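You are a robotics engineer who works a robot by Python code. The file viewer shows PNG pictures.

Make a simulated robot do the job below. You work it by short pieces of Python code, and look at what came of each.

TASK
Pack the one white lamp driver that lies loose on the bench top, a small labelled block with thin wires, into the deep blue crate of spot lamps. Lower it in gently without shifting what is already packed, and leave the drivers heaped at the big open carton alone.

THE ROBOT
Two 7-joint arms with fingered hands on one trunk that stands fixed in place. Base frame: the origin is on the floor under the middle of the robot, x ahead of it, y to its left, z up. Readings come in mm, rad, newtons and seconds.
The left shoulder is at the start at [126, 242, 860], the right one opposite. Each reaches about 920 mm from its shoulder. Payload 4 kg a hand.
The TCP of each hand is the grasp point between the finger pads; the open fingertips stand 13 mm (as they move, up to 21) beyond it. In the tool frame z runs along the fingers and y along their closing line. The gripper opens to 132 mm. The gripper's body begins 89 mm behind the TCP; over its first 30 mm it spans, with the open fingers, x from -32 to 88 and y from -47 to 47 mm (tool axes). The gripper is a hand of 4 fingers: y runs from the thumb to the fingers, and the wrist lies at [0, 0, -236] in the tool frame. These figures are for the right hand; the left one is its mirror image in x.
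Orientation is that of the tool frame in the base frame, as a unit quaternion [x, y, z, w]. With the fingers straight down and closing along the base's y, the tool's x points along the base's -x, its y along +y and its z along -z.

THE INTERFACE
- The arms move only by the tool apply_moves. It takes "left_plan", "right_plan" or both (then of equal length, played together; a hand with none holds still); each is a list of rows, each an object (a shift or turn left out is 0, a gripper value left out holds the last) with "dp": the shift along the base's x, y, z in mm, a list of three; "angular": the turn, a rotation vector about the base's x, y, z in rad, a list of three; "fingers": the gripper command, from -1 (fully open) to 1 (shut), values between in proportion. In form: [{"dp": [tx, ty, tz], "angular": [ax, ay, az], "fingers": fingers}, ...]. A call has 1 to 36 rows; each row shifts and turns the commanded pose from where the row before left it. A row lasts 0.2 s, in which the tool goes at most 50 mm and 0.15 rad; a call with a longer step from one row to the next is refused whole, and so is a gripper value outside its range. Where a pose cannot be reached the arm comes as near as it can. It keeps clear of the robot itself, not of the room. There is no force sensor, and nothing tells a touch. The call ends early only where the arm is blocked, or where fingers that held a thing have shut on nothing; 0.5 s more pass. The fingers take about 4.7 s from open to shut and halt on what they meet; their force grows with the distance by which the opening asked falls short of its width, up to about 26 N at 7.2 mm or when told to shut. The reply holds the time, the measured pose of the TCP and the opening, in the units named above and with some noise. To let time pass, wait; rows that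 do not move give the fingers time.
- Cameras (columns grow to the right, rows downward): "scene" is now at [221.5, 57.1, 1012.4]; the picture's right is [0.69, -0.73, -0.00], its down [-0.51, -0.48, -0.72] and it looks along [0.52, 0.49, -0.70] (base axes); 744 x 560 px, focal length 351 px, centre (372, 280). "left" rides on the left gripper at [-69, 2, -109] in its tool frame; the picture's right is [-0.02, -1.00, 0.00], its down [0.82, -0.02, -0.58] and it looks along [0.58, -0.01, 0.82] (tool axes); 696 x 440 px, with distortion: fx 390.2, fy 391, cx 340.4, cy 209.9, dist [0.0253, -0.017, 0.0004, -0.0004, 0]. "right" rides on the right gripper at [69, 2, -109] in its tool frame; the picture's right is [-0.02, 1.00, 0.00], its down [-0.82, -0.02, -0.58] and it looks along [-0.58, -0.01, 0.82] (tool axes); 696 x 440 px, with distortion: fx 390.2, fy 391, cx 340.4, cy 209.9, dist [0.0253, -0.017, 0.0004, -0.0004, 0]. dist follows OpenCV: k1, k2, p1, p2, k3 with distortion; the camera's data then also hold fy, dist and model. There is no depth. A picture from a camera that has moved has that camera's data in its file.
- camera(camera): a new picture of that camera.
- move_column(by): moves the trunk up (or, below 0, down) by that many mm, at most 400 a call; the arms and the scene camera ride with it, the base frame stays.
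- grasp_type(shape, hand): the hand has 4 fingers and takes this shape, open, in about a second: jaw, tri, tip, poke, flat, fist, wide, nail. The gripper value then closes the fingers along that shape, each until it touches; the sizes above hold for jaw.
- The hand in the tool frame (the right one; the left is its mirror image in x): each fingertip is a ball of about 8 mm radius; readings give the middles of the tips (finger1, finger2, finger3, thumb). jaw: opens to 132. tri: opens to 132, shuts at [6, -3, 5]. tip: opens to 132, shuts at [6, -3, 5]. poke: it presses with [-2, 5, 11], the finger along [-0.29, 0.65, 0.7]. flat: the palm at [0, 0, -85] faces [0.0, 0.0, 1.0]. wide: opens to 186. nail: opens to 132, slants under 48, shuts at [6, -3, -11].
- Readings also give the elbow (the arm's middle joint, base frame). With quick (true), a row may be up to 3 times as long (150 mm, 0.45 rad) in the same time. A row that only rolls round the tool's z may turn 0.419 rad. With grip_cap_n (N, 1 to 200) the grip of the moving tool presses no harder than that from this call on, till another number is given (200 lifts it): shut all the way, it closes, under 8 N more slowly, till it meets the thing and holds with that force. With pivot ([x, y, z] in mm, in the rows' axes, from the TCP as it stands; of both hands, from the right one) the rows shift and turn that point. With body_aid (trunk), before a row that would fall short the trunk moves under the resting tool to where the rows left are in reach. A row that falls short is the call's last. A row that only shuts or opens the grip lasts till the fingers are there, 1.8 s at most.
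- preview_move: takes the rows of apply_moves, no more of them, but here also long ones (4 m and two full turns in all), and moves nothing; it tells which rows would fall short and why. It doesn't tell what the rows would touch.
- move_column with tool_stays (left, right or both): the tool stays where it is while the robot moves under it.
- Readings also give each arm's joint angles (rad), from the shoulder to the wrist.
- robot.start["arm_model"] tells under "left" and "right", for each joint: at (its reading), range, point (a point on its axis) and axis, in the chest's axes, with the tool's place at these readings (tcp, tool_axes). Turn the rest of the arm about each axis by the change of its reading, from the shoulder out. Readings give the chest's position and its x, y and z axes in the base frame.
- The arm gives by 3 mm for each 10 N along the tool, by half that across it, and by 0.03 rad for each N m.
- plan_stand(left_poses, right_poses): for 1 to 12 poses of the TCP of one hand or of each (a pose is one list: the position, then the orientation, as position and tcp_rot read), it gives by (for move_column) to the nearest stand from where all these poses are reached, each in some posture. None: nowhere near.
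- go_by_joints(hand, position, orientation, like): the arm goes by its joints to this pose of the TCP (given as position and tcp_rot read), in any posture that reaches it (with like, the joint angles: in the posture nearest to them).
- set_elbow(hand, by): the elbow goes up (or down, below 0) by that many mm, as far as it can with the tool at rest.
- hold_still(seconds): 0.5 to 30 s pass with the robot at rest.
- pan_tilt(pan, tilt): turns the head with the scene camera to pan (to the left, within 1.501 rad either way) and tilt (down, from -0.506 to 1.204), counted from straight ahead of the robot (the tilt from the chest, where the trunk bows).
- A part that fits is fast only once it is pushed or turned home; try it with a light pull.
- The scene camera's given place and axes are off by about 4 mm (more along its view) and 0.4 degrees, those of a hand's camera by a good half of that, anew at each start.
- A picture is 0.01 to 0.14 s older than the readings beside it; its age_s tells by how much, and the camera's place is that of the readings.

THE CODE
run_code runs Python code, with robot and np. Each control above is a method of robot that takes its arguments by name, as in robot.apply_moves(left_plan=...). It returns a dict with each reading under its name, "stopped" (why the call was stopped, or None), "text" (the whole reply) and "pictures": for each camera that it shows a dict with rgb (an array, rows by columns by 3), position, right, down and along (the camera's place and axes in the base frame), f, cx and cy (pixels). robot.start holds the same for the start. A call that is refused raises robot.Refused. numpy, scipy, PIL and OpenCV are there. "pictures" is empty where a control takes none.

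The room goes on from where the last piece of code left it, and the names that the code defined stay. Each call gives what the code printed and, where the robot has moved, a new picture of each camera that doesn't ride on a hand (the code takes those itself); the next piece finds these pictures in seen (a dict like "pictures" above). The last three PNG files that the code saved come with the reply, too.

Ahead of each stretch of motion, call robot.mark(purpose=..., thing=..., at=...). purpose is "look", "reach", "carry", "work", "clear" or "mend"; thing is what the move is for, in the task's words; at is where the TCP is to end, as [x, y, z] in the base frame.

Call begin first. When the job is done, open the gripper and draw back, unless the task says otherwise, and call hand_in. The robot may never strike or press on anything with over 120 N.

Request:
begin()

```text
The code runs in /workdir/runs/start0.
t: 0.0
left_position: [379.9, 468.4, 1039.7]
left_tcp_rot: [0.0, 1.0, 0.0, 0.0]
left_gripper_width: 131.9
left_shape: jaw
left_fingertips: [[-18.3, 72.9, 4.8], [18.2, 74.0, 5.2], [17.0, -74.4, 4.8], [-18.0, -73.4, 5.1]]
left_joint angles: [0.674, 2.372, 0.216, 1.508, -0.733, 2.011, -1.449]
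left_elbow: [95.0, 482.3, 1119.4]
right_position: [466.1, 72.2, 952.0]
right_tcp_rot: [0.0, 1.0, 0.0, -0.001]
right_gripper_width: 132.0
right_shape: jaw
right_fingertips: [[18.0, 74.0, 4.2], [-17.7, 74.2, 4.9], [-17.7, -73.6, 5.8], [18.3, -73.9, 5.3]]
right_joint angles: [2.496, 0.009, -1.189, 1.358, 2.025, -2.011, -0.021]
right_elbow: [433.3, -215.7, 1036.9]
trunk travel left (down, up): [-94.0, 662.0]
chest position: [108.4, -0.1, 866.1]
chest axes: [[0.9098, -0.0001, -0.4151], [0.0, 1.0, -0.0001], [0.4151, 0.0, 0.9098]]
head pan, tilt: [0.757, 0.771]
at 0 s; pictures: scene
```

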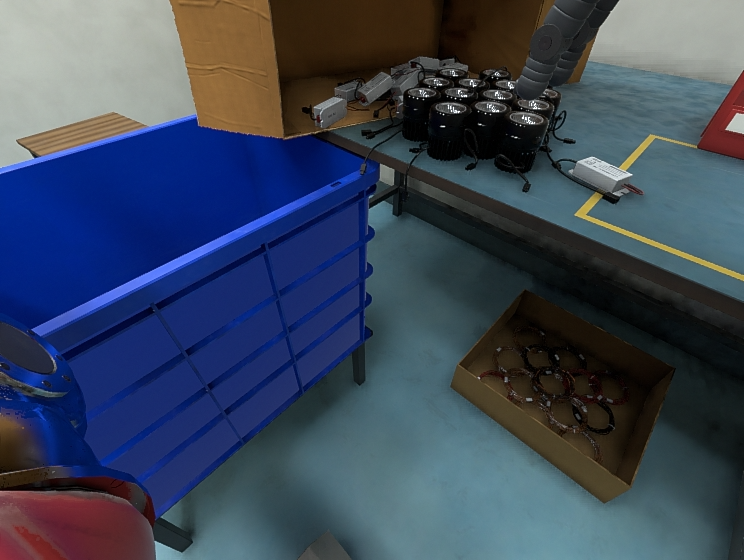

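```python
from PIL import Image
import json
print(robot.start.keys())
print(robot.start['text'])
print(robot.start['arm_model'])
def shot(c,name=None,scale=1):
    r=robot.camera(camera=c)
    p=r['pictures'][c]
    im=Image.fromarray(p['rgb'])
    if scale!=1: im=im.resize((int(im.width*scale),int(im.height*scale)),Image.LANCZOS)
    im.save((name or c)+'.png')
    return p
S0=shot('scene','s0',2);L0=shot('left','l0',2);R0=shot('right','r0',2)
for p in (S0,L0,R0): print({k:v for k,v in p.items() if k!='rgb'})
```

```text
dict_keys(['stopped', 'text', 't', 'left_position', 'left_tcp_rot', 'left_gripper_width', 'left_shape', 'left_fingertips', 'left_joint angles', 'left_elbow', 'right_position', 'right_tcp_rot', 'right_gripper_width', 'right_shape', 'right_fingertips', 'right_joint angles', 'right_elbow', 'trunk travel left (down, up)', 'chest position', 'chest axes', 'head pan, tilt', 'pictures', 'arm_model'])
t: 0.0
left_position: [379.9, 468.4, 1039.7]
left_tcp_rot: [0.0, 1.0, 0.0, 0.0]
left_gripper_width: 131.9
left_shape: jaw
left_fingertips: [[-18.3, 72.9, 4.8], [18.2, 74.0, 5.2], [17.0, -74.4, 4.8], [-18.0, -73.4, 5.1]]
left_joint angles: [0.674, 2.372, 0.216, 1.508, -0.733, 2.011, -1.449]
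left_elbow: [95.0, 482.3, 1119.4]
right_position: [466.1, 72.2, 952.0]
right_tcp_rot: [0.0, 1.0, 0.0, -0.001]
right_gripper_width: 132.0
right_shape: jaw
right_fingertips: [[18.0, 74.0, 4.2], [-17.7, 74.2, 4.9], [-17.7, -73.6, 5.8], [18.3, -73.9, 5.3]]
right_joint angles: [2.496, 0.009, -1.189, 1.358, 2.025, -2.011, -0.021]
right_elbow: [433.3, -215.7, 1036.9]
trunk travel left (down, up): [-94.0, 662.0]
chest position: [108.4, -0.1, 866.1]
chest axes: [[0.9098, -0.0001, -0.4151], [0.0, 1.0, -0.0001], [0.4151, 0.0, 0.9098]]
head pan, tilt: [0.757, 0.771]
{'left': {'at': [0.67352, 2.3726, 0.21642, 1.50779, -0.73391, 2.01097, -1.44862], 'range': [[-1.15192, 2.96706], [-0.40143, 2.56563], [-2.56563, 2.56563], [0.03491, 2.51327], [-2.86234, 2.86234], [-2.00713, 2.00713], [-3.00197, 3.00197]], 'point': [[18.5, 170.4, 1.1], [18.5, 242.3, 1.1], [-29.1, 316.1, 60.7], [-119.6, 483.5, 222.0], [-67.9, 493.6, 317.3], [74.1, 469.1, 486.1], [97.0, 469.1, 436.1]], 'axis': [[0.0, -1.0, -0.0001], [0.7809, 0.0, 0.6246], [0.4489, -0.6954, -0.5612], [0.592, 0.7019, -0.3962], [-0.6398, 0.1103, -0.7606], [0.1113, 0.9925, 0.0504], [-0.4154, 0.0004, 0.9096]], 'slides': [False, False, False, False, False, False, False], 'tcp': [172.3, 469.0, 271.1], 'tool_axes': [[-0.9096, 0.0004, -0.4154], [0.0005, 1.0, -0.0002], [0.4154, -0.0004, -0.9096]]}, 'right': {'at': [2.49617, 0.00855, -1.18787, 1.35717, 2.02511, -2.01079, -0.02077], 'range': [[-1.15192, 2.96706], [-0.40143, 2.56563], [-2.56563, 2.56563], [0.03491, 2.51327], [-2.86234, 2.86234], [-2.00713, 2.00713], [-3.00197, 3.00197]], 'point': [[18.5, -170.5, 1.1], [18.5, -242.4, 1.1], [82.2, -243.3, 85.9], [221.8, -216.8, 290.9], [225.1, -128.7, 354.7], [189.6, 72.1, 442.4], [212.5, 72.1, 392.4]], 'axis': [[0.0, -1.0, -0.0001], [0.7995, 0.0001, -0.6007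], [0.6007, -0.0085, 0.7995], [-0.7435, -0.3737, 0.5546], [-0.16, 0.9046, 0.395], [0.9097, -0.0202, 0.4147], [0.4148, -0.0002, -0.9099]], 'slides': [False, False, False, False, False, False, False], 'tcp': [287.7, 72.1, 227.3], 'tool_axes': [[-0.9099, -0.0005, -0.4148], [-0.0004, 1.0, -0.0004], [0.4148, -0.0002, -0.9099]]}}
{'position': array([ 221.5,   57.1, 1012.4]), 'right': array([ 6.877e-01, -7.260e-01, -7.000e-04]), 'down': array([-0.5065, -0.4791, -0.7169]), 'along': array([ 0.5202,  0.4933, -0.6972]), 'f': 350.6, 'cx': 372.0, 'cy': 280.0, 'age_s': 0.018}
{'position': array([ 447.8,  470.9, 1149.8]), 'right': array([ 0.0242, -0.9997, -0.0014]), 'down': array([-0.8146, -0.0206,  0.5796]), 'along': array([-0.5794, -0.0129, -0.8149]), 'f': 390.2, 'cx': 340.4, 'cy': 209.9, 'fy': 391.0, 'dist': array([ 0.0253, -0.017 ,  0.0004, -0.0004,  0.    ]), 'model': 'radial', 'age_s': 0.04}
{'position': array([ 397.6,   72.8, 1061.3]), 'right': array([ 2.380e-02,  9.997e-01, -2.000e-04]), 'down': array([ 0.8164, -0.0194,  0.5771]), 'along': array([ 0.577 , -0.0139, -0.8166]), 'f': 390.2, 'cx': 340.4, 'cy': 209.9, 'fy': 391.0, 'dist': array([ 0.0253, -0.017 ,  0.0004, -0.0004,  0.    ]), 'model': 'radial', 'age_s': 0.027}
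at 0 s; pictures: s0.png, l0.png, r0.png
```

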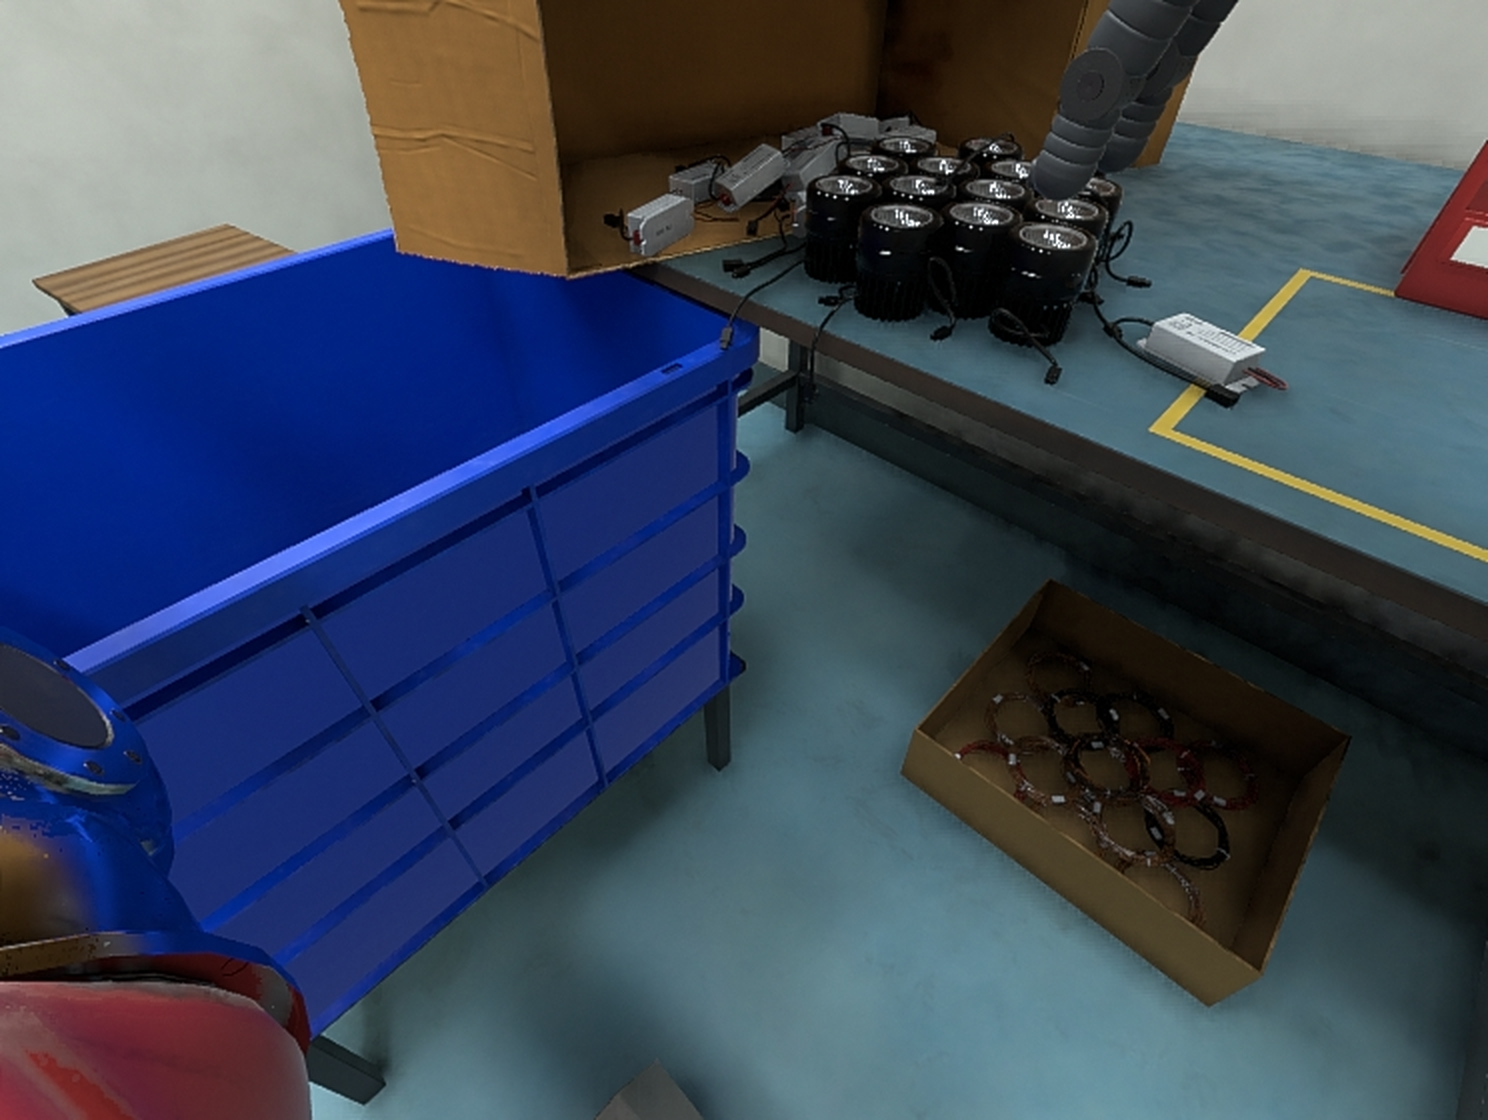

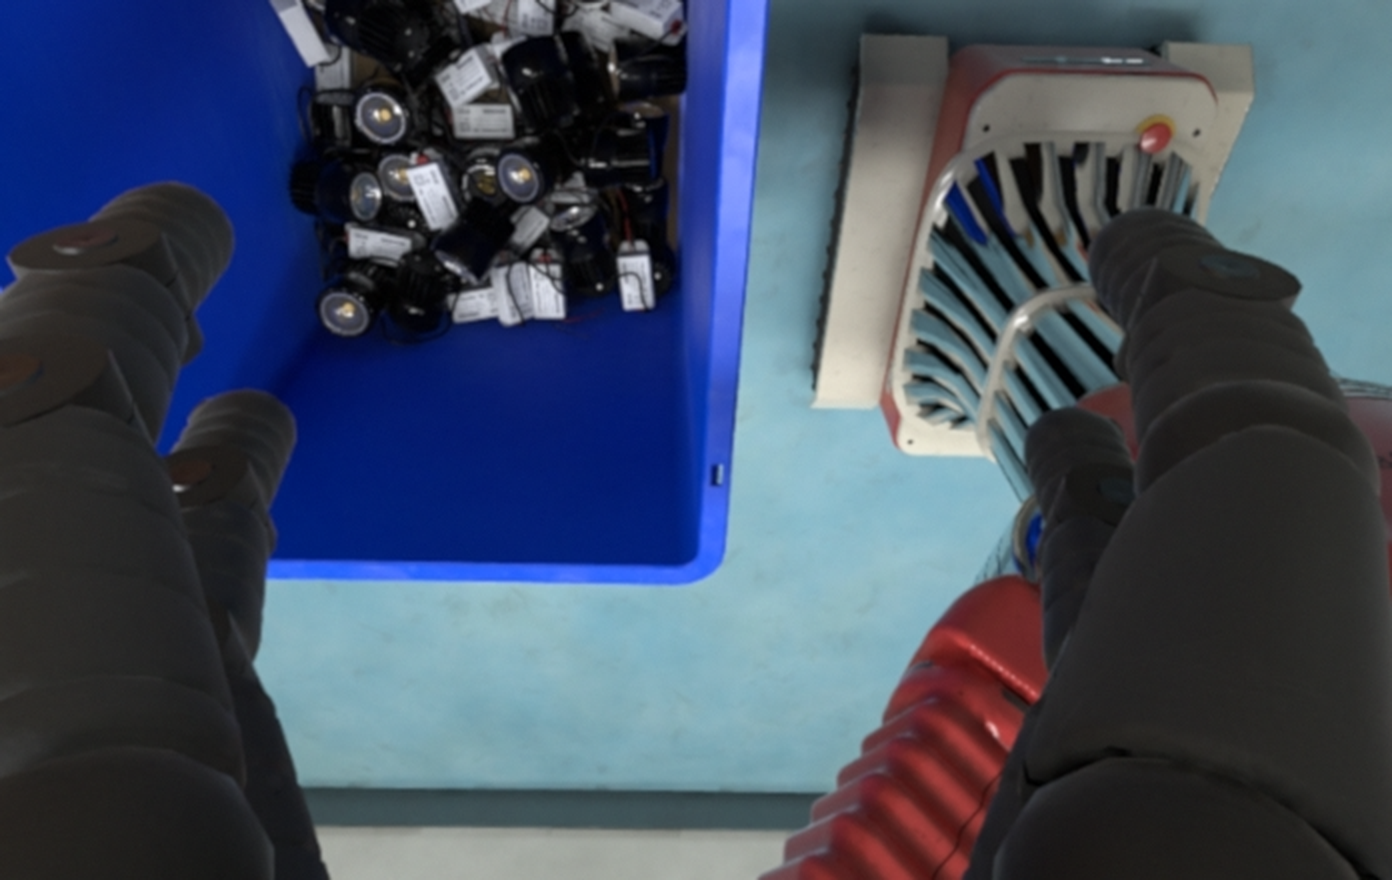

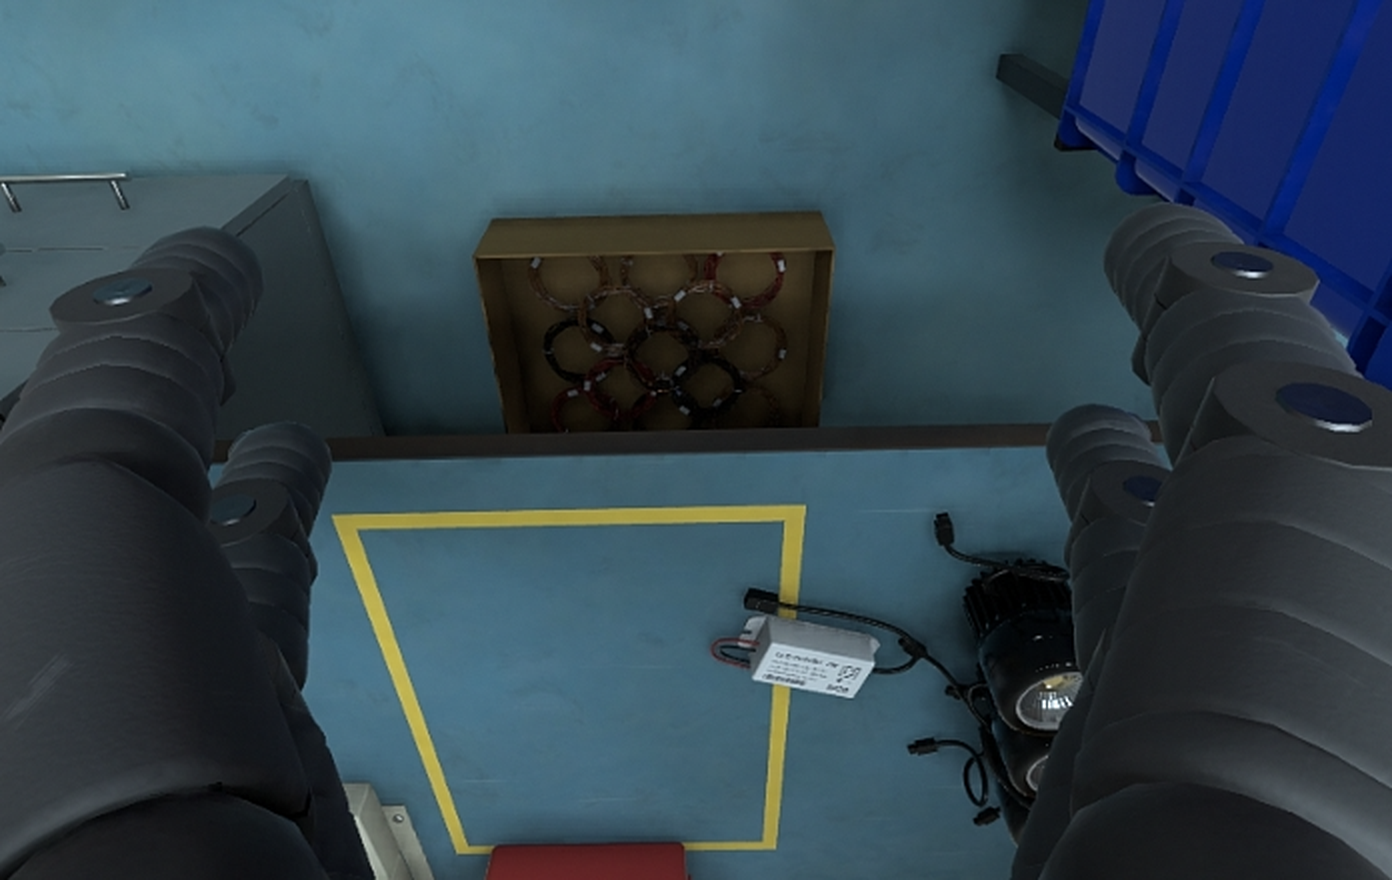

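```python
import cv2
from PIL import ImageDraw
from scipy.spatial.transform import Rotation as Rot
def ray(p,u,v):
    if 'dist' in p:
        K=np.array([[p['f'],0,p['cx']],[0,p['fy'],p['cy']],[0,0,1]])
        x,y=cv2.undistortPoints(np.array([[[u,v]]],float),K,np.array(p['dist']))[0,0]
    else: x,y=(u-p['cx'])/p['f'],(v-p['cy'])/p['f']
    d=x*np.array(p['right'])+y*np.array(p['down'])+np.array(p['along'])
    return np.array(p['position']),d/np.linalg.norm(d)
def onz(p,u,v,z):
    o,d=ray(p,u,v); return o+d*(z-o[2])/d[2]
def tri(*obs):
    A=np.zeros((3,3));b=np.zeros(3);R=[]
    for p,u,v in obs:
        o,d=ray(p,u,v);M=np.eye(3)-np.outer(d,d);A+=M;b+=M@o;R.append((o,M))
    X=np.linalg.solve(A,b)
    return X.round(1),[round(float(np.linalg.norm(M@(X-o))),1) for o,M in R]
def proj(p,X):
    X=np.array(X,float)-p['position']
    c=np.array([X@p['right'],X@p['down'],X@p['along']])
    if 'dist' in p:
        K=np.array([[p['f'],0,p['cx']],[0,p['fy'],p['cy']],[0,0,1]])
        return cv2.projectPoints(c[None],np.zeros(3),np.zeros(3),K,np.array(p['dist']))[0][0,0]
    return np.array([p['cx']+p['f']*c[0]/c[2],p['cy']+p['f']*c[1]/c[2]])
def zoom(p,box,name,s=8,step=10,gamma=1):
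    a=p['rgb']
    if gamma!=1: a=(255*(a/255.)**gamma).astype(np.uint8)
    im=Image.fromarray(a).crop(box); im=im.resize((im.width*s,im.height*s),Image.BICUBIC)
    d=ImageDraw.Draw(im)
    for u in range(-(-box[0]//step)*step,box[2],step):
        x=(u-box[0]+.5)*s; d.line([x,0,x,8],fill='yellow'); d.text((x+2,8),str(u),fill='yellow')
    for v in range(-(-box[1]//step)*step,box[3],step):
        y=(v-box[1]+.5)*s; d.line([0,y,8,y],fill='yellow'); d.text((10,y-4),str(v),fill='yellow')
    im.save(name+'.png')
zoom(S0,(530,120,660,220),'a',10)
zoom(R0,(340,270,500,380),'b',8)
```

```text
at 0 s; pictures: a.png, b.png
```

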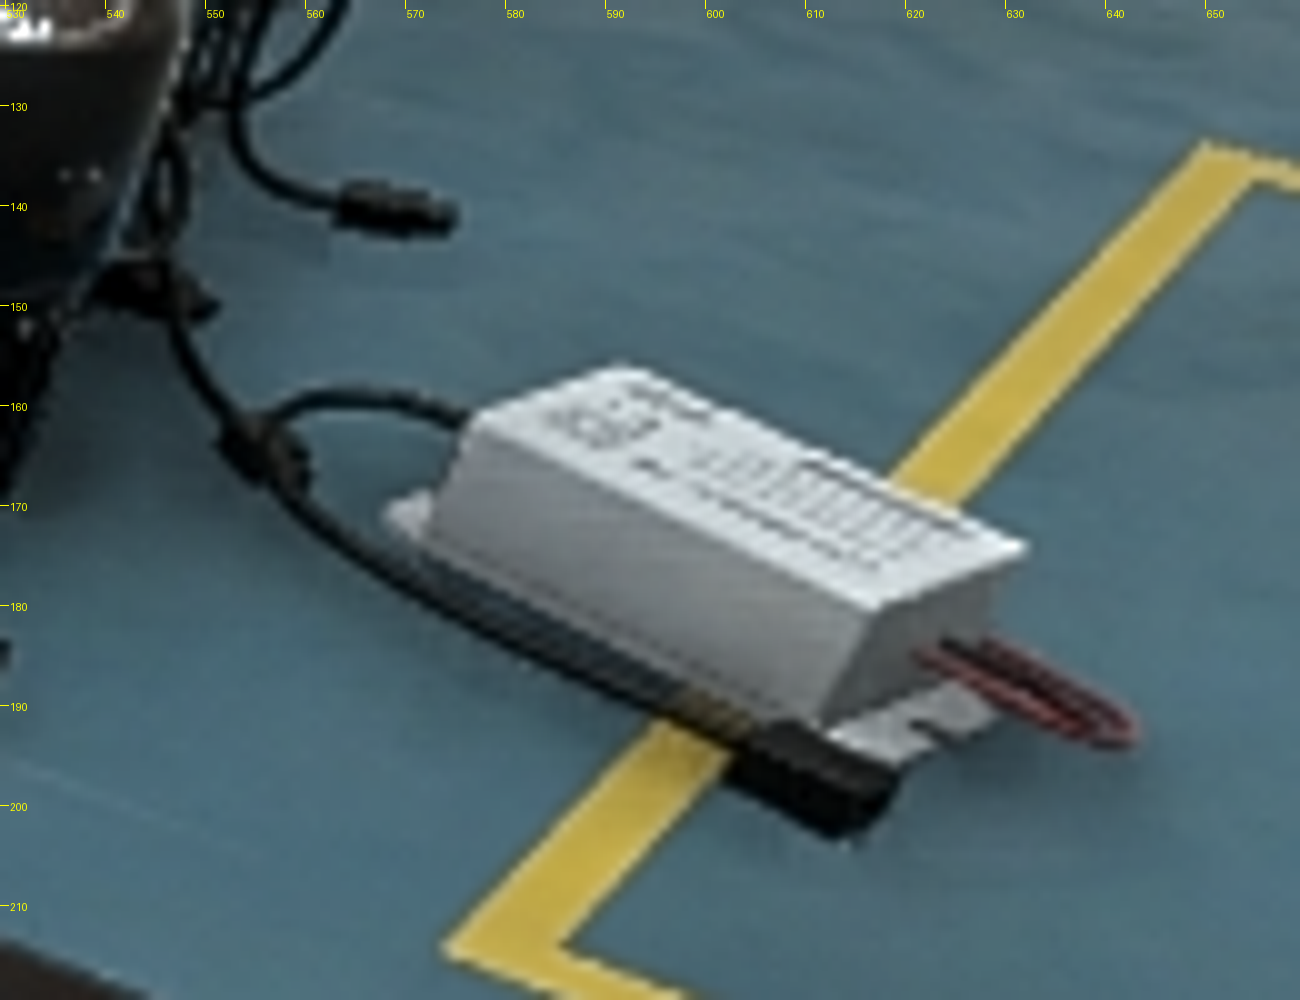

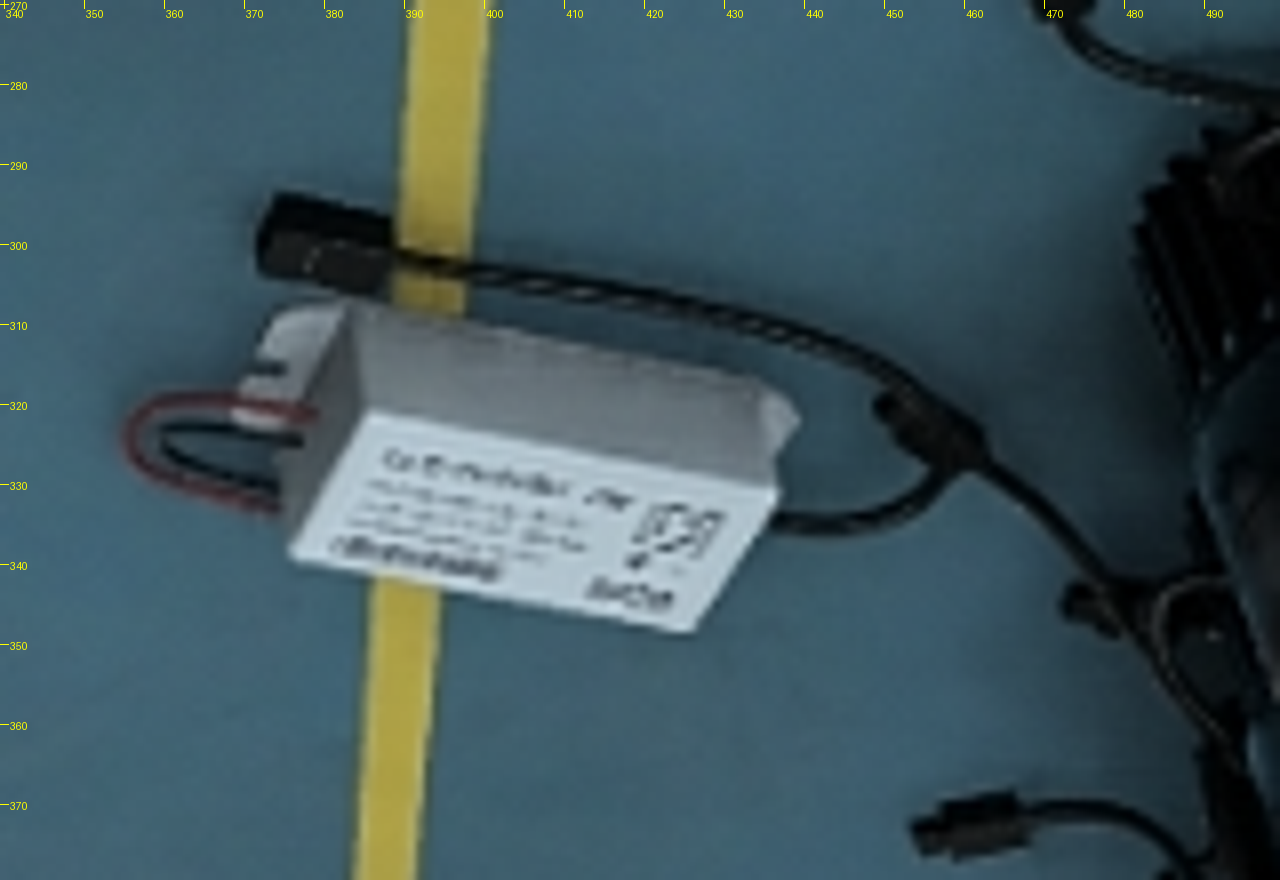

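```python
pts={'top near right':((617,180.3),(385.7,320.7)),'top far right':((632.5,174),(375.5,339)),'top far left':((591.5,155.7),(426,348.5)),'top near left':((576,161.5),(436.7,330.5)),
'bot near right':((611,193),(383,307)),'bot near left':((571.5,175),(434,317)),
'tape corner':((573.3,214.3),(402.5,252.3)),'tape far':((650,133.5),(388,424)),'red tip':((643,193),(355,324)),'lampplug':((556,165),(456,323.5)),'plug2':((569,140.5),(461,372.5)),'plug3':((526.5,187),(471.5,264))}
for k,(a,b) in pts.items(): print(k,tri((S0,*a),(R0,*b)))
zoom(L0,(120,0,400,190),'a',5,step=20,gamma=.6)
zoom(S0,(160,40,420,260),'b',5,step=20)
```

```text
top near right (array([730.7, 111.9, 792.7]), [0.5, 0.5])
top far right (array([759.3, 102.2, 794. ]), [0.2, 0.2])
top far left (array([776.1, 159.1, 794.8]), [0.3, 0.3])
top near left (array([747.8, 168.6, 792.8]), [0.8, 0.8])
bot near right (array([729.2, 110.8, 775.6]), [0.3, 0.3])
bot near left (array([751.5, 169. , 771.7]), [0.4, 0.4])
tape corner (array([656.1, 128.3, 770. ]), [0.3, 0.3])
tape far (array([976.9, 127.2, 776.9]), [0.4, 0.4])
red tip (array([755.7,  80.4, 776.5]), [0.2, 0.2])
lampplug (array([759.4, 194.9, 774.8]), [0.6, 0.6])
plug2 (array([846.9, 212.4, 779.6]), [0.5, 0.5])
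plug3 (array([667.8, 196.6, 775.9]), [0.5, 0.5])
at 0 s; pictures: a.png, b.png
```

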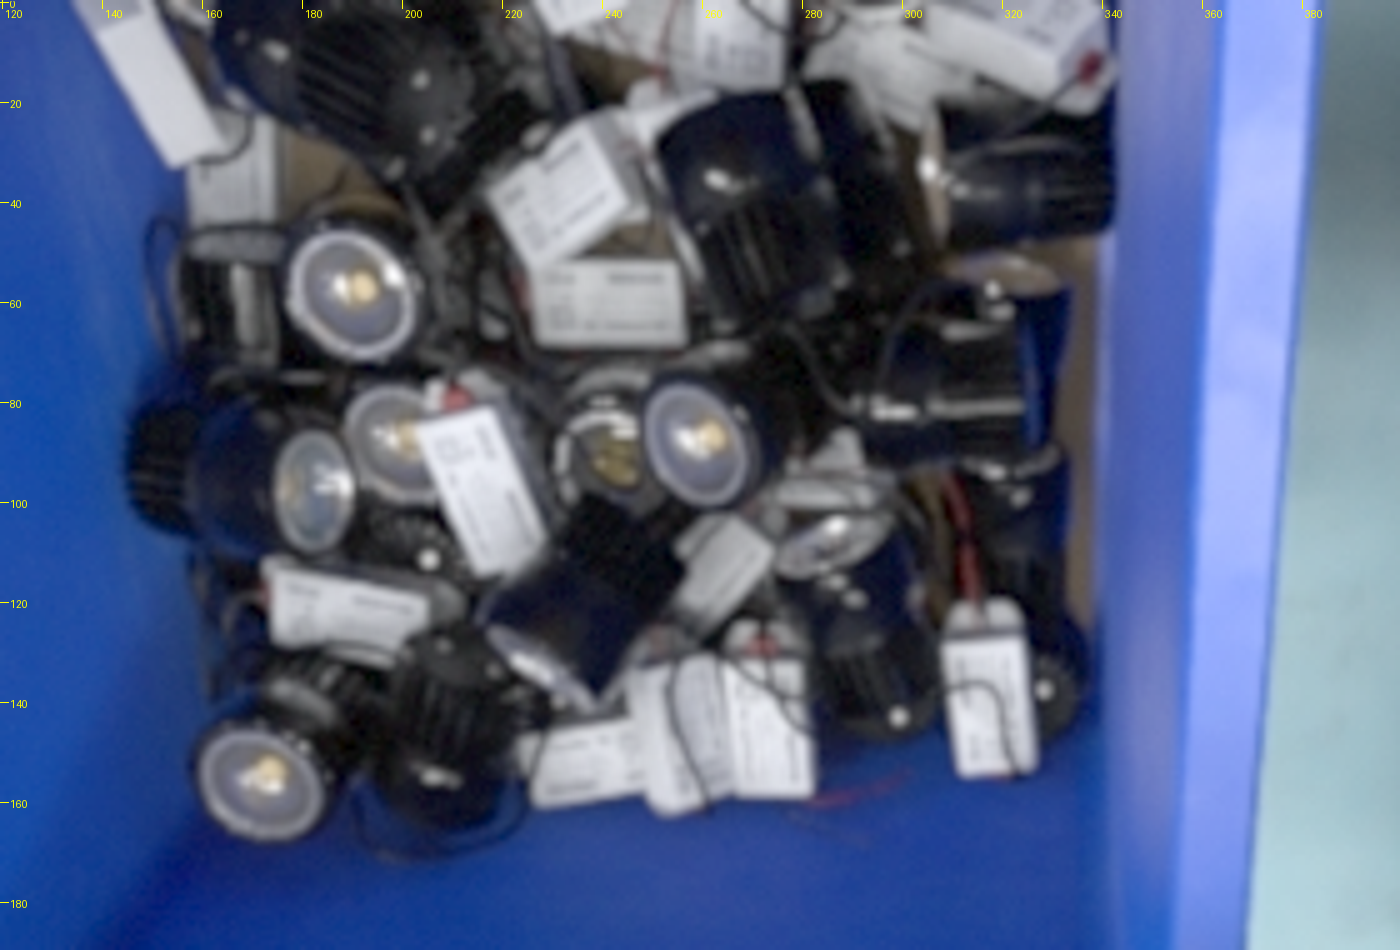

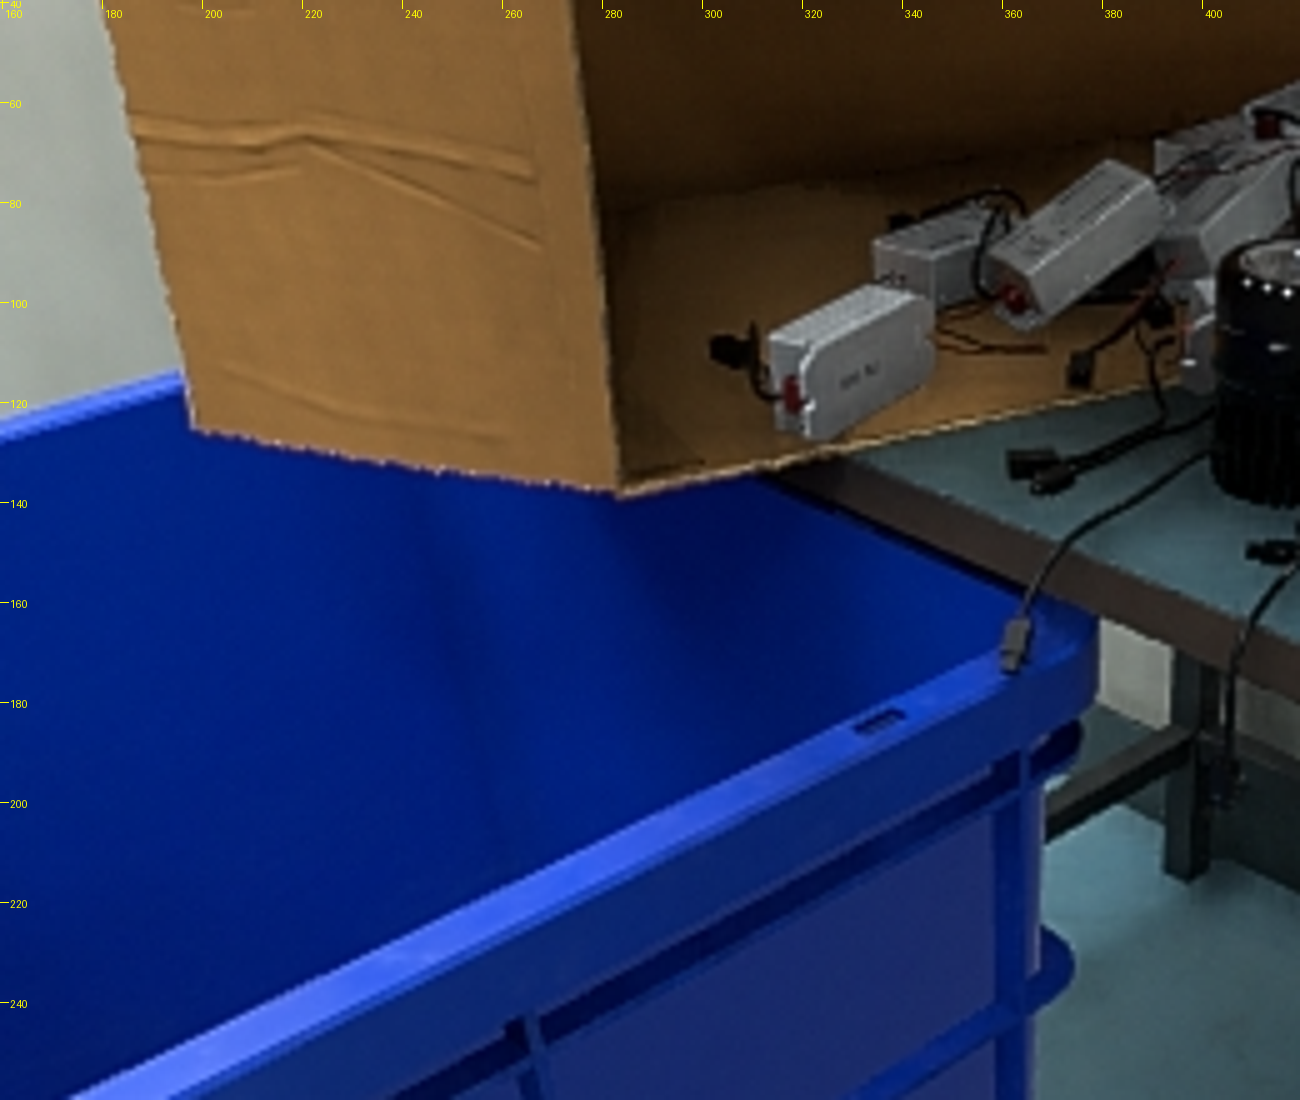

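```python
def plane(p,a,b):
    o,d1=ray(p,*a);_,d2=ray(p,*b);n=np.cross(d1,d2);return o,n/np.linalg.norm(n)
def hit(p,uv,pl):
    o,d=ray(p,*uv);return o+d*((pl[0]-o)@pl[1])/(d@pl[1])
pl=plane(S0,(174,259.5),(356,171)) # inner top edge
for uv in [(364,2),(354,188),(349,275)]: print('inner',hit(L0,uv,pl).round())
pl2=plane(S0,(193,259.5),(362,175.5))
for uv in [(384,2),(369,188),(362,275)]: print('outer',hit(L0,uv,pl2).round())
zr=hit(L0,(369,188),pl2)[2]
for uv in [(135,281),(135,289),(335,283),(335,291)]: print('back',onz(L0,*uv,zr).round())
for uv in [(378,165),(196,114),(196,118),(0,168),(0,174),(335,183.5)]: print('scene rim',onz(S0,*uv,zr).round())
for uv in [(283,139),(198,125),(395,117),(280,82),(440,57),(581,82)]: print('carton',onz(S0,*uv,773).round())
for uv in [(330,133),(744,300)]: print('bench edge',onz(S0,*uv,770).round())
for uv in [(359,384),(182,551)]: print('legs',onz(S0,*uv,0).round())
# depth from driver lengths
for a,b in [((226,60),(256,60)),((210,82),(221,112)),((316,128),(319,154)),((273,131),(274,158)),((174,121),(204,125))]:
    for z in (250,300,350,400):
        A,B=onz(L0,*a,z),onz(L0,*b,z); print(z,np.linalg.norm(A-B).round(),((A+B)/2).round(),end=' | ')
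    print()
print('lamp',tri((S0,526.5,119),(R0,525,350)))
```

```text
inner [394. 448. 738.]
inner [188. 448. 737.]
inner [ 37. 449. 737.]
outer [394. 429. 739.]
outer [190. 430. 739.]
outer [ 40. 430. 739.]
back [ 20. 764. 739.]
back [  3. 768. 739.]
back [ 22. 469. 739.]
back [  5. 469. 739.]
scene rim [634. 434. 739.]
scene rim [539. 886. 739.]
scene rim [527. 864. 739.]
scene rim [194. 885. 739.]
scene rim [189. 860. 739.]
scene rim [542. 441. 739.]
carton [543. 567. 773.]
carton [475. 728. 773.]
carton [748. 497. 773.]
carton [734. 839. 773.]
carton [1189.  709.  773.]
carton [1216.  328.  773.]
bench edge [619. 535. 770.]
bench edge [622. -43. 770.]
legs [605. 478.   0.]
legs [ 24. 475.   0.]
250 66.0 [209. 687. 250.] | 300 63.0 [223. 675. 300.] | 350 59.0 [236. 663. 350.] | 400 55.0 [249. 651. 400.] | 
250 72.0 [123. 757. 250.] | 300 68.0 [141. 741. 300.] | 350 64.0 [159. 725. 350.] | 400 60.0 [178. 709. 400.] | 
250 71.0 [ 18. 519. 250.] | 300 67.0 [ 42. 517. 300.] | 350 63.0 [ 66. 514. 350.] | 400 59.0 [ 89. 511. 400.] | 
250 75.0 [  5. 631. 250.] | 300 71.0 [ 30. 622. 300.] | 350 66.0 [ 54. 613. 350.] | 400 62.0 [ 79. 604. 400.] | 
250 71.0 [ 58. 831. 250.] | 300 67.0 [ 80. 811. 300.] | 350 63.0 [101. 791. 350.] | 400 59.0 [123. 771. 400.] | 
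lamp (array([719.4, 240. , 837.9]), [2.6, 2.6])
at 0 s; pictures: none, as the robot has not moved
```

```python
AM=robot.start['arm_model']
def fk(hand,q,st):
    m=AM[hand];P=np.array(m['point']+[m['tcp']],float);A=np.array(m['axis'],float);T=np.array(m['tool_axes'],float)
    for i in range(7):
        R=Rot.from_rotvec(A[i]/np.linalg.norm(A[i])*(q[i]-m['at'][i]))
        P[i+1:]=R.apply(P[i+1:]-P[i])+P[i]
        if i<6:A[i+1:]=R.apply(A[i+1:])
        T=R.apply(T)
    C=np.array(st['chest axes']);c=np.array(st['chest position'])
    return P@C+c,(T@C).T,A@C
st=robot.start
np.set_printoptions(suppress=True,precision=3,linewidth=160)
for h in('left','right'):
    P,T,A=fk(h,st[h+'_joint angles'],st);print(P.round());print(T.round(2));print(A.round(2))
Rd=Rot.from_quat([0,1,0,0])
def ori(yaw): return Rot.from_euler('z',yaw,degrees=True)*Rd
for yaw in (73.4,-106.6):
    print(yaw,robot.plan_stand(left_poses=[[753,135,785]+list(ori(yaw).as_quat()),[753,135,900]+list(ori(yaw).as_quat())])['text'])
for yaw in (0,73,180,-106):
    print(yaw,robot.plan_stand(left_poses=[[300,640,370]+list(ori(yaw).as_quat()),[300,640,850]+list(ori(yaw).as_quat())])['text'])
```

```text
[[ 126.  170.  859.]
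 [ 126.  242.  859.]
 [ 107.  316.  933.]
 [  92.  484. 1118.]
 [ 178.  494. 1183.]
 [ 378.  469. 1277.]
 [ 378.  469. 1222.]
 [ 378.  469. 1041.]]
[[-1.  0.  0.]
 [ 0.  1. -0.]
 [-0. -0. -1.]]
[[-0.   -1.    0.  ]
 [ 0.97 -0.    0.24]
 [ 0.18 -0.7  -0.7 ]
 [ 0.37  0.7  -0.61]
 [-0.9   0.11 -0.43]
 [ 0.12  0.99 -0.  ]
 [-0.    0.    1.  ]]
[[ 126. -171.  859.]
 [ 126. -243.  859.]
 [ 219. -243.  910.]
 [ 431. -217. 1039.]
 [ 461. -129. 1095.]
 [ 465.   72. 1189.]
 [ 465.   72. 1134.]
 [ 465.   72.  953.]]
[[-1. -0. -0.]
 [-0.  1. -0.]
 [ 0. -0. -1.]]
[[-0.   -1.    0.  ]
 [ 0.48  0.   -0.88]
 [ 0.88 -0.01  0.48]
 [-0.45 -0.37  0.81]
 [ 0.02  0.91  0.42]
 [ 1.   -0.02 -0.  ]
 [-0.   -0.   -1.  ]]
73.4 by: None
-106.6 by: None
0 by: 0.0
73 by: 0.0
180 by: 0.0
-106 by: 0.0
at 0 s; pictures: scene
```

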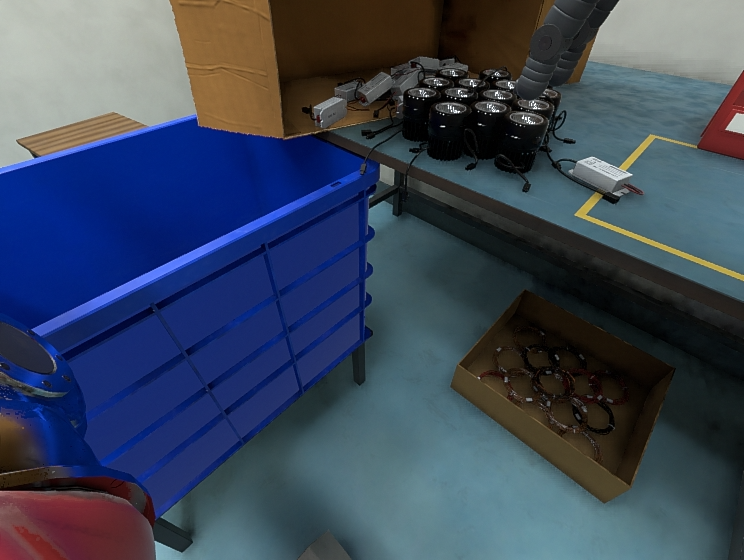

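```python
def orit(yaw,tilt,head=-16.6):
    # tilt fingers outward along heading
    h=np.radians(head);ax=np.array([np.sin(h),-np.cos(h),0])
    return Rot.from_rotvec(ax*np.radians(tilt))*ori(yaw)
print(orit(73.4,20).as_matrix())
for yaw in (73.4,-106.6):
  for tilt in (0,5,10,15,20):
    print(yaw,tilt,[ (z,robot.plan_stand(left_poses=[[753,135,z]+list(orit(yaw,tilt).as_quat())])['by']) for z in (785,810,840,880)])
from scipy.optimize import least_squares
def ik(hand,pos,R,q0,st,w=0.5):
    lo,hi=np.array(AM[hand]['range']).T
    def f(q):
        P,T,A=fk(hand,q,st)
        return np.r_[P[-1]-pos,300*(Rot.from_matrix(T)*R.inv()).as_rotvec(),w*(q-q0)]
    s=least_squares(f,np.clip(q0,lo+1e-3,hi-1e-3),bounds=(lo,hi))
    return s.x,np.linalg.norm(s.fun[:6])
q0=np.array(st['left_joint angles'])
for yaw in (73.4,-106.6):
  for tilt in (0,10,20):
    q=q0.copy();p0=np.array(st['left_position'])
    for t in np.linspace(0,1,12)[1:]:
        q,e=ik('left',p0+(np.array([753,135,785])-p0)*t,orit(yaw*t,tilt*t),q,st)
    print(yaw,tilt,q.round(2),round(e,1),fk('left',q,st)[0][3].round(),fk('left',q,st)[0][5].round())
```

```text
[[-0.286 -0.901  0.328]
 [-0.958  0.268 -0.098]
 [ 0.    -0.342 -0.94 ]]
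73.4 0 [(785, None), (810, None), (840, None), (880, None)]
73.4 5 [(785, 0.0), (810, 0.0), (840, None), (880, None)]
73.4 10 [(785, 0.0), (810, 0.0), (840, 0.0), (880, 0.0)]
73.4 15 [(785, 0.0), (810, 0.0), (840, 0.0), (880, 0.0)]
73.4 20 [(785, 0.0), (810, 0.0), (840, 0.0), (880, 0.0)]
-106.6 0 [(785, None), (810, None), (840, None), (880, None)]
-106.6 5 [(785, 0.0), (810, 0.0), (840, None), (880, None)]
-106.6 10 [(785, 0.0), (810, 0.0), (840, 0.0), (880, 0.0)]
-106.6 15 [(785, 0.0), (810, 0.0), (840, 0.0), (880, 0.0)]
-106.6 20 [(785, 0.0), (810, 0.0), (840, 0.0), (880, 0.0)]
73.4 0 [-0.88  2.57  1.57  1.35 -1.4   1.59  0.5 ] 82.2 [429. 409. 940.] [ 674.  202. 1005.]
73.4 10 [-0.88  2.57  1.57  1.4  -1.48  1.49  0.54] 52.8 [428. 409. 941.] [ 665.  191. 1004.]
73.4 20 [-0.88  2.57  1.57  1.45 -1.57  1.4   0.59] 24.0 [429. 409. 940.] [ 655.  179. 1000.]
-106.6 0 [-0.88  2.57  1.57  1.35 -1.4   1.59 -2.64] 82.3 [429. 409. 940.] [ 674.  202. 1005.]
-106.6 10 [-0.88  2.57  1.57  1.4  -1.48  1.49 -2.6 ] 52.8 [428. 409. 941.] [ 665.  191. 1004.]
-106.6 20 [-0.88  2.57  1.57  1.45 -1.57  1.4  -2.55] 24.1 [429. 409. 940.] [ 655.  179. 1000.]
at 0 s; pictures: scene
```

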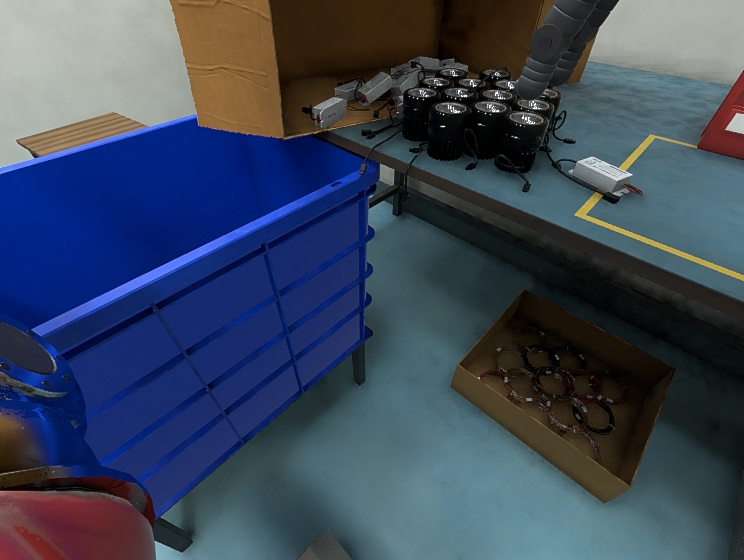

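```python
def rows_to(p0,R0,wps):
    out=[];p=np.array(p0,float);R=R0
    for w in wps:
        r={'dp':(np.array(w[0],float)-p).tolist(),'angular':(w[1]*R.inv()).as_rotvec().tolist()}
        if len(w)>2 and w[2] is not None:r['fingers']=float(w[2])
        out.append(r);p=np.array(w[0],float);R=w[1]
    return out
pL=st['left_position'];RL=Rot.from_quat(st['left_tcp_rot'])
for yaw in (73.4,-106.6):
  for tilt in (10,25):
    rows=rows_to(pL,RL,[([560,300,950],orit(yaw*.6,tilt*.6)),([740,140,860],orit(yaw,tilt)),([753,135,785],orit(yaw,tilt))])
    r=robot.preview_move(left_plan=rows);print(yaw,tilt,r['text'])
    r=robot.preview_move(left_plan=rows,right_plan=[{'dp':[-30,-250,0]},{},{}]);print('  with right',r['text'])
```

```text
73.4 10 left hand would fall short: row 2, 3 (row 2: joint 2 at its end (1 is at the shoulder); short by 102.0 mm and 0.209 rad; another posture of the arm reaches the last pose; with body_aid the robot looks for a place from which the rows are in reach)
left fingertips at the last pose, as now bent (base frame): [[687.0, 174.0, 769.0], [677.0, 139.0, 769.0], [817.0, 97.0, 795.0], [827.0, 132.0, 795.0]]
  with right left hand would fall short: row 2, 3 (row 2: joint 2 at its end (1 is at the shoulder); short by 102.0 mm and 0.209 rad; another posture of the arm reaches the last pose; with body_aid the robot looks for a place from which the rows are in reach)
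left fingertips at the last pose, as now bent (base frame): [[687.0, 174.0, 769.0], [677.0, 139.0, 769.0], [817.0, 97.0, 795.0], [827.0, 132.0, 795.0]]
right fingertips at the last pose, as now bent (base frame): [[417.0, -104.0, 949.0], [453.0, -104.0, 949.0], [453.0, -252.0, 949.0], [417.0, -252.0, 949.0]]
73.4 25 left hand would fall short: row 2, 3 (row 2: joint 2 at its end (1 is at the shoulder); short by 23.0 mm and 0.052 rad; another posture of the arm reaches the last pose; with body_aid the robot looks for a place from which the rows are in reach)
left fingertips at the last pose, as now bent (base frame): [[694.0, 172.0, 751.0], [684.0, 137.0, 751.0], [812.0, 99.0, 813.0], [822.0, 133.0, 813.0]]
  with right left hand would fall short: row 2, 3 (row 2: joint 2 at its end (1 is at the shoulder); short by 23.0 mm and 0.052 rad; another posture of the arm reaches the last pose; with body_aid the robot looks for a place from which the rows are in reach)
left fingertips at the last pose, as now bent (base frame): [[694.0, 172.0, 751.0], [684.0, 137.0, 751.0], [812.0, 99.0, 813.0], [822.0, 133.0, 813.0]]
right fingertips at the last pose, as now bent (base frame): [[417.0, -104.0, 949.0], [453.0, -104.0, 949.0], [453.0, -252.0, 949.0], [417.0, -252.0, 949.0]]
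-106.6 10 left hand would fall short: row 2, 3 (row 2: joint 2 at its end (1 is at the shoulder); short by 103.0 mm and 0.297 rad; another posture of the arm reaches the last pose; with body_aid the robot looks for a place from which the rows are in reach)
left fingertips at the last pose, as now bent (base frame): [[817.0, 97.0, 794.0], [827.0, 132.0, 794.0], [687.0, 174.0, 769.0], [677.0, 139.0, 769.0]]
  with right left hand would fall short: row 2, 3 (row 2: joint 2 at its end (1 is at the shoulder); short by 103.0 mm and 0.297 rad; another posture of the arm reaches the last pose; with body_aid the robot looks for a place from which the rows are in reach)
left fingertips at the last pose, as now bent (base frame): [[817.0, 97.0, 794.0], [827.0, 132.0, 794.0], [687.0, 174.0, 769.0], [677.0, 139.0, 769.0]]
right fingertips at the last pose, as now bent (base frame): [[417.0, -104.0, 949.0], [453.0, -104.0, 949.0], [453.0, -252.0, 949.0], [417.0, -252.0, 949.0]]
-106.6 25 left hand would fall short: row 2, 3 (row 2: joint 2 at its end (1 is at the shoulder); short by 30.0 mm and 0.087 rad; another posture of the arm reaches the last pose; with body_aid the robot looks for a place from which the rows are in reach)
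left fingertips at the last pose, as now bent (base frame): [[812.0, 99.0, 813.0], [823.0, 133.0, 813.0], [694.0, 172.0, 751.0], [684.0, 137.0, 751.0]]
  with right left hand would fall short: row 2, 3 (row 2: joint 2 at its end (1 is at the shoulder); short by 30.0 mm and 0.087 rad; another posture of the arm reaches the last pose; with body_aid the robot looks for a place from which the rows are in reach)
left fingertips at the last pose, as now bent (base frame): [[812.0, 99.0, 813.0], [823.0, 133.0, 813.0], [694.0, 172.0, 751.0], [684.0, 137.0, 751.0]]
right fingertips at the last pose, as now bent (base frame): [[417.0, -104.0, 949.0], [453.0, -104.0, 949.0], [453.0, -252.0, 949.0], [417.0, -252.0, 949.0]]
at 0 s; pictures: scene
```

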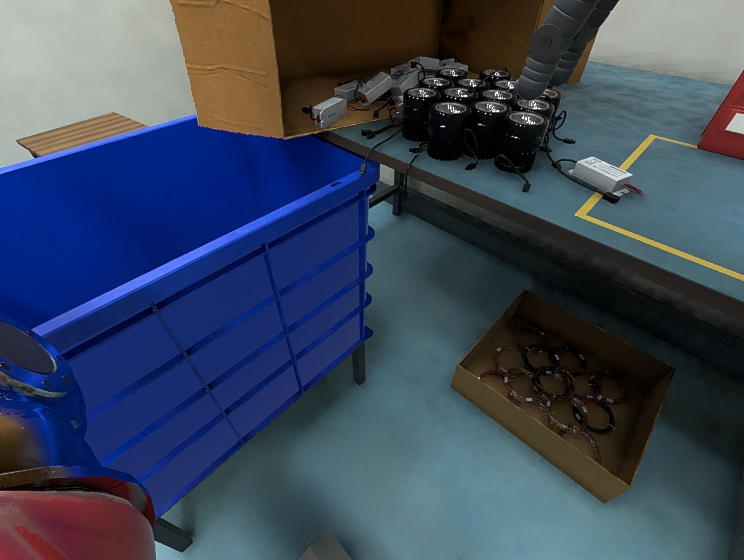

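```python
rng=np.random.default_rng(0)
lo,hi=np.array(AM['left']['range']).T
def sols(pos,R,n=40):
    out=[]
    for i in range(n):
        q,e=ik('left',np.array(pos,float),R,rng.uniform(lo,hi),st,0.05)
        if e<1: out.append(q)
    return sorted(out,key=lambda q:q[2])
for q in sols([730,142,870],orit(73.4,12)):
    P=fk('left',q,st)[0]
    path=np.array([fk('left',q0+(q-q0)*t,st)[0][-1] for t in np.linspace(0,1,21)])
    a,b=path[0],path[-1];u=(b-a)/np.linalg.norm(b-a)
    dev=np.linalg.norm((path-a)-np.outer(np.clip((path-a)@u,0,np.linalg.norm(b-a)),u),axis=1).max()
    print(q.round(2),P[3].round(),'dev',dev.round(),'minz',path[:,2].min().round(),path[10].round())
print()
for q in sols([300,620,380],orit(73.4,0),30):
    P=fk('left',q,st)[0];print(q.round(2),P[3].round())
```

```text
[ 2.84  0.15 -2.57  1.09 -0.5   1.26  0.14] [ 379.  278. 1106.] dev 228.0 minz 763.0 [581. 389. 767.]
[ 2.84  0.15 -2.57  1.09 -0.5   1.26  0.14] [ 379.  278. 1106.] dev 228.0 minz 763.0 [581. 389. 767.]
[ 2.81  0.19 -2.47  1.09 -0.61  1.3   0.19] [ 384.  291. 1098.] dev 232.0 minz 765.0 [578. 405. 769.]
[ 2.5   0.37 -1.75  1.09 -1.25  1.6   0.42] [ 427.  343. 1017.] dev 254.0 minz 768.0 [546. 500. 780.]
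[ 2.45  0.38 -1.66  1.09 -1.32  1.64  0.43] [ 432.  345. 1006.] dev 256.0 minz 768.0 [543. 508. 781.]
[ 2.11  0.29 -0.95  1.09 -1.9   2.01  0.42] [468. 320. 916.] dev 279.0 minz 760.0 [523. 556. 783.]
[ 2.11  0.29 -0.95  1.09 -1.9   2.01  0.42] [468. 320. 916.] dev 279.0 minz 760.0 [523. 556. 783.]
[ 2.11  0.29 -0.95  1.09  1.24 -2.01 -2.72] [468. 319. 916.] dev 441.0 minz 858.0 [ 692.  713. 1109.]

[ 1.78  1.78 -2.17  1.76 -1.7   0.77 -0.27] [ 75. 593. 853.]
[ 1.71  1.77 -2.11  1.76 -1.69  0.75 -0.27] [ 78. 594. 857.]
[ 1.67  1.77 -2.08  1.76 -1.68  0.74 -0.27] [ 81. 594. 859.]
[ 1.65  1.76 -2.06  1.76  1.46 -0.74  2.88] [ 82. 595. 860.]
[ 1.6   1.76 -2.02  1.76 -1.67  0.73 -0.26] [ 85. 595. 862.]
[ 1.53  1.75 -1.97  1.76 -1.66  0.71 -0.26] [ 88. 595. 865.]
[ 1.38  1.74 -1.85  1.76  1.5  -0.68  2.88] [ 95. 596. 871.]
[ 1.36  1.74 -1.83  1.76 -1.64  0.68 -0.26] [ 96. 596. 872.]
[ 0.88  1.74 -1.43  1.76 -1.58  0.59 -0.25] [117. 596. 887.]
[ 0.8   1.74 -1.37  1.76  1.57 -0.58  2.89] [120. 596. 890.]
[-0.36  2.   -0.6   1.76  2.3  -0.17  2.47] [238. 571. 934.]
[-0.46  2.07 -0.58  1.76  2.86 -0.12  1.97] [262. 561. 937.]
[-0.55  2.13 -0.58  1.76  0.43  0.13 -1.82] [284. 550. 936.]
[-0.53  2.12 -0.58  1.76 -2.86 -0.12  1.46] [279. 553. 937.]
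[-0.82  1.22  0.64  1.76 -1.83  0.99 -0.33] [ 33. 580. 803.]
[-0.08  0.62  0.71  1.76  0.78 -1.67  2.42] [ 12. 464. 606.]
[-0.01  0.56  0.75  1.76  0.71 -1.73  2.35] [ 23. 447. 588.]
[ 0.31  0.3   0.97  1.76 -2.86  1.93 -1.17] [106. 371. 529.]
[ 0.4   0.25  1.04  1.76  0.16 -1.95  1.86] [131. 355. 523.]
[ 0.83  0.09  1.39  1.76 -0.4  -1.89  1.34] [268. 303. 540.]
[ 1.12  0.07  1.63  1.76 -0.7  -1.73  1.07] [348. 297. 588.]
[ 1.22  0.08  1.71  1.76  2.35  1.66 -2.15] [372. 300. 610.]
[ 1.26  0.08  1.74  1.76 -0.83 -1.63  0.96] [380. 302. 619.]
[ 1.51  0.16  1.95  1.76 -1.04 -1.4   0.8 ] [425. 326. 688.]
[ 1.63  0.21  2.05  1.76  2.02  1.28 -2.41] [438. 342. 723.]
[ 1.69  0.24  2.09  1.76 -1.17 -1.21  0.7 ] [442. 352. 742.]
[ 1.84  0.34  2.21  1.76 -1.28 -1.04  0.63] [444. 382. 789.]
[ 2.81  1.16  2.54  1.76  2.2  -0.19  2.55] [231. 573. 933.]
[ 2.68  1.07  2.56  1.76  2.86 -0.12  1.97] [262. 561. 937.]
at 0 s; pictures: none, as the robot has not moved
```

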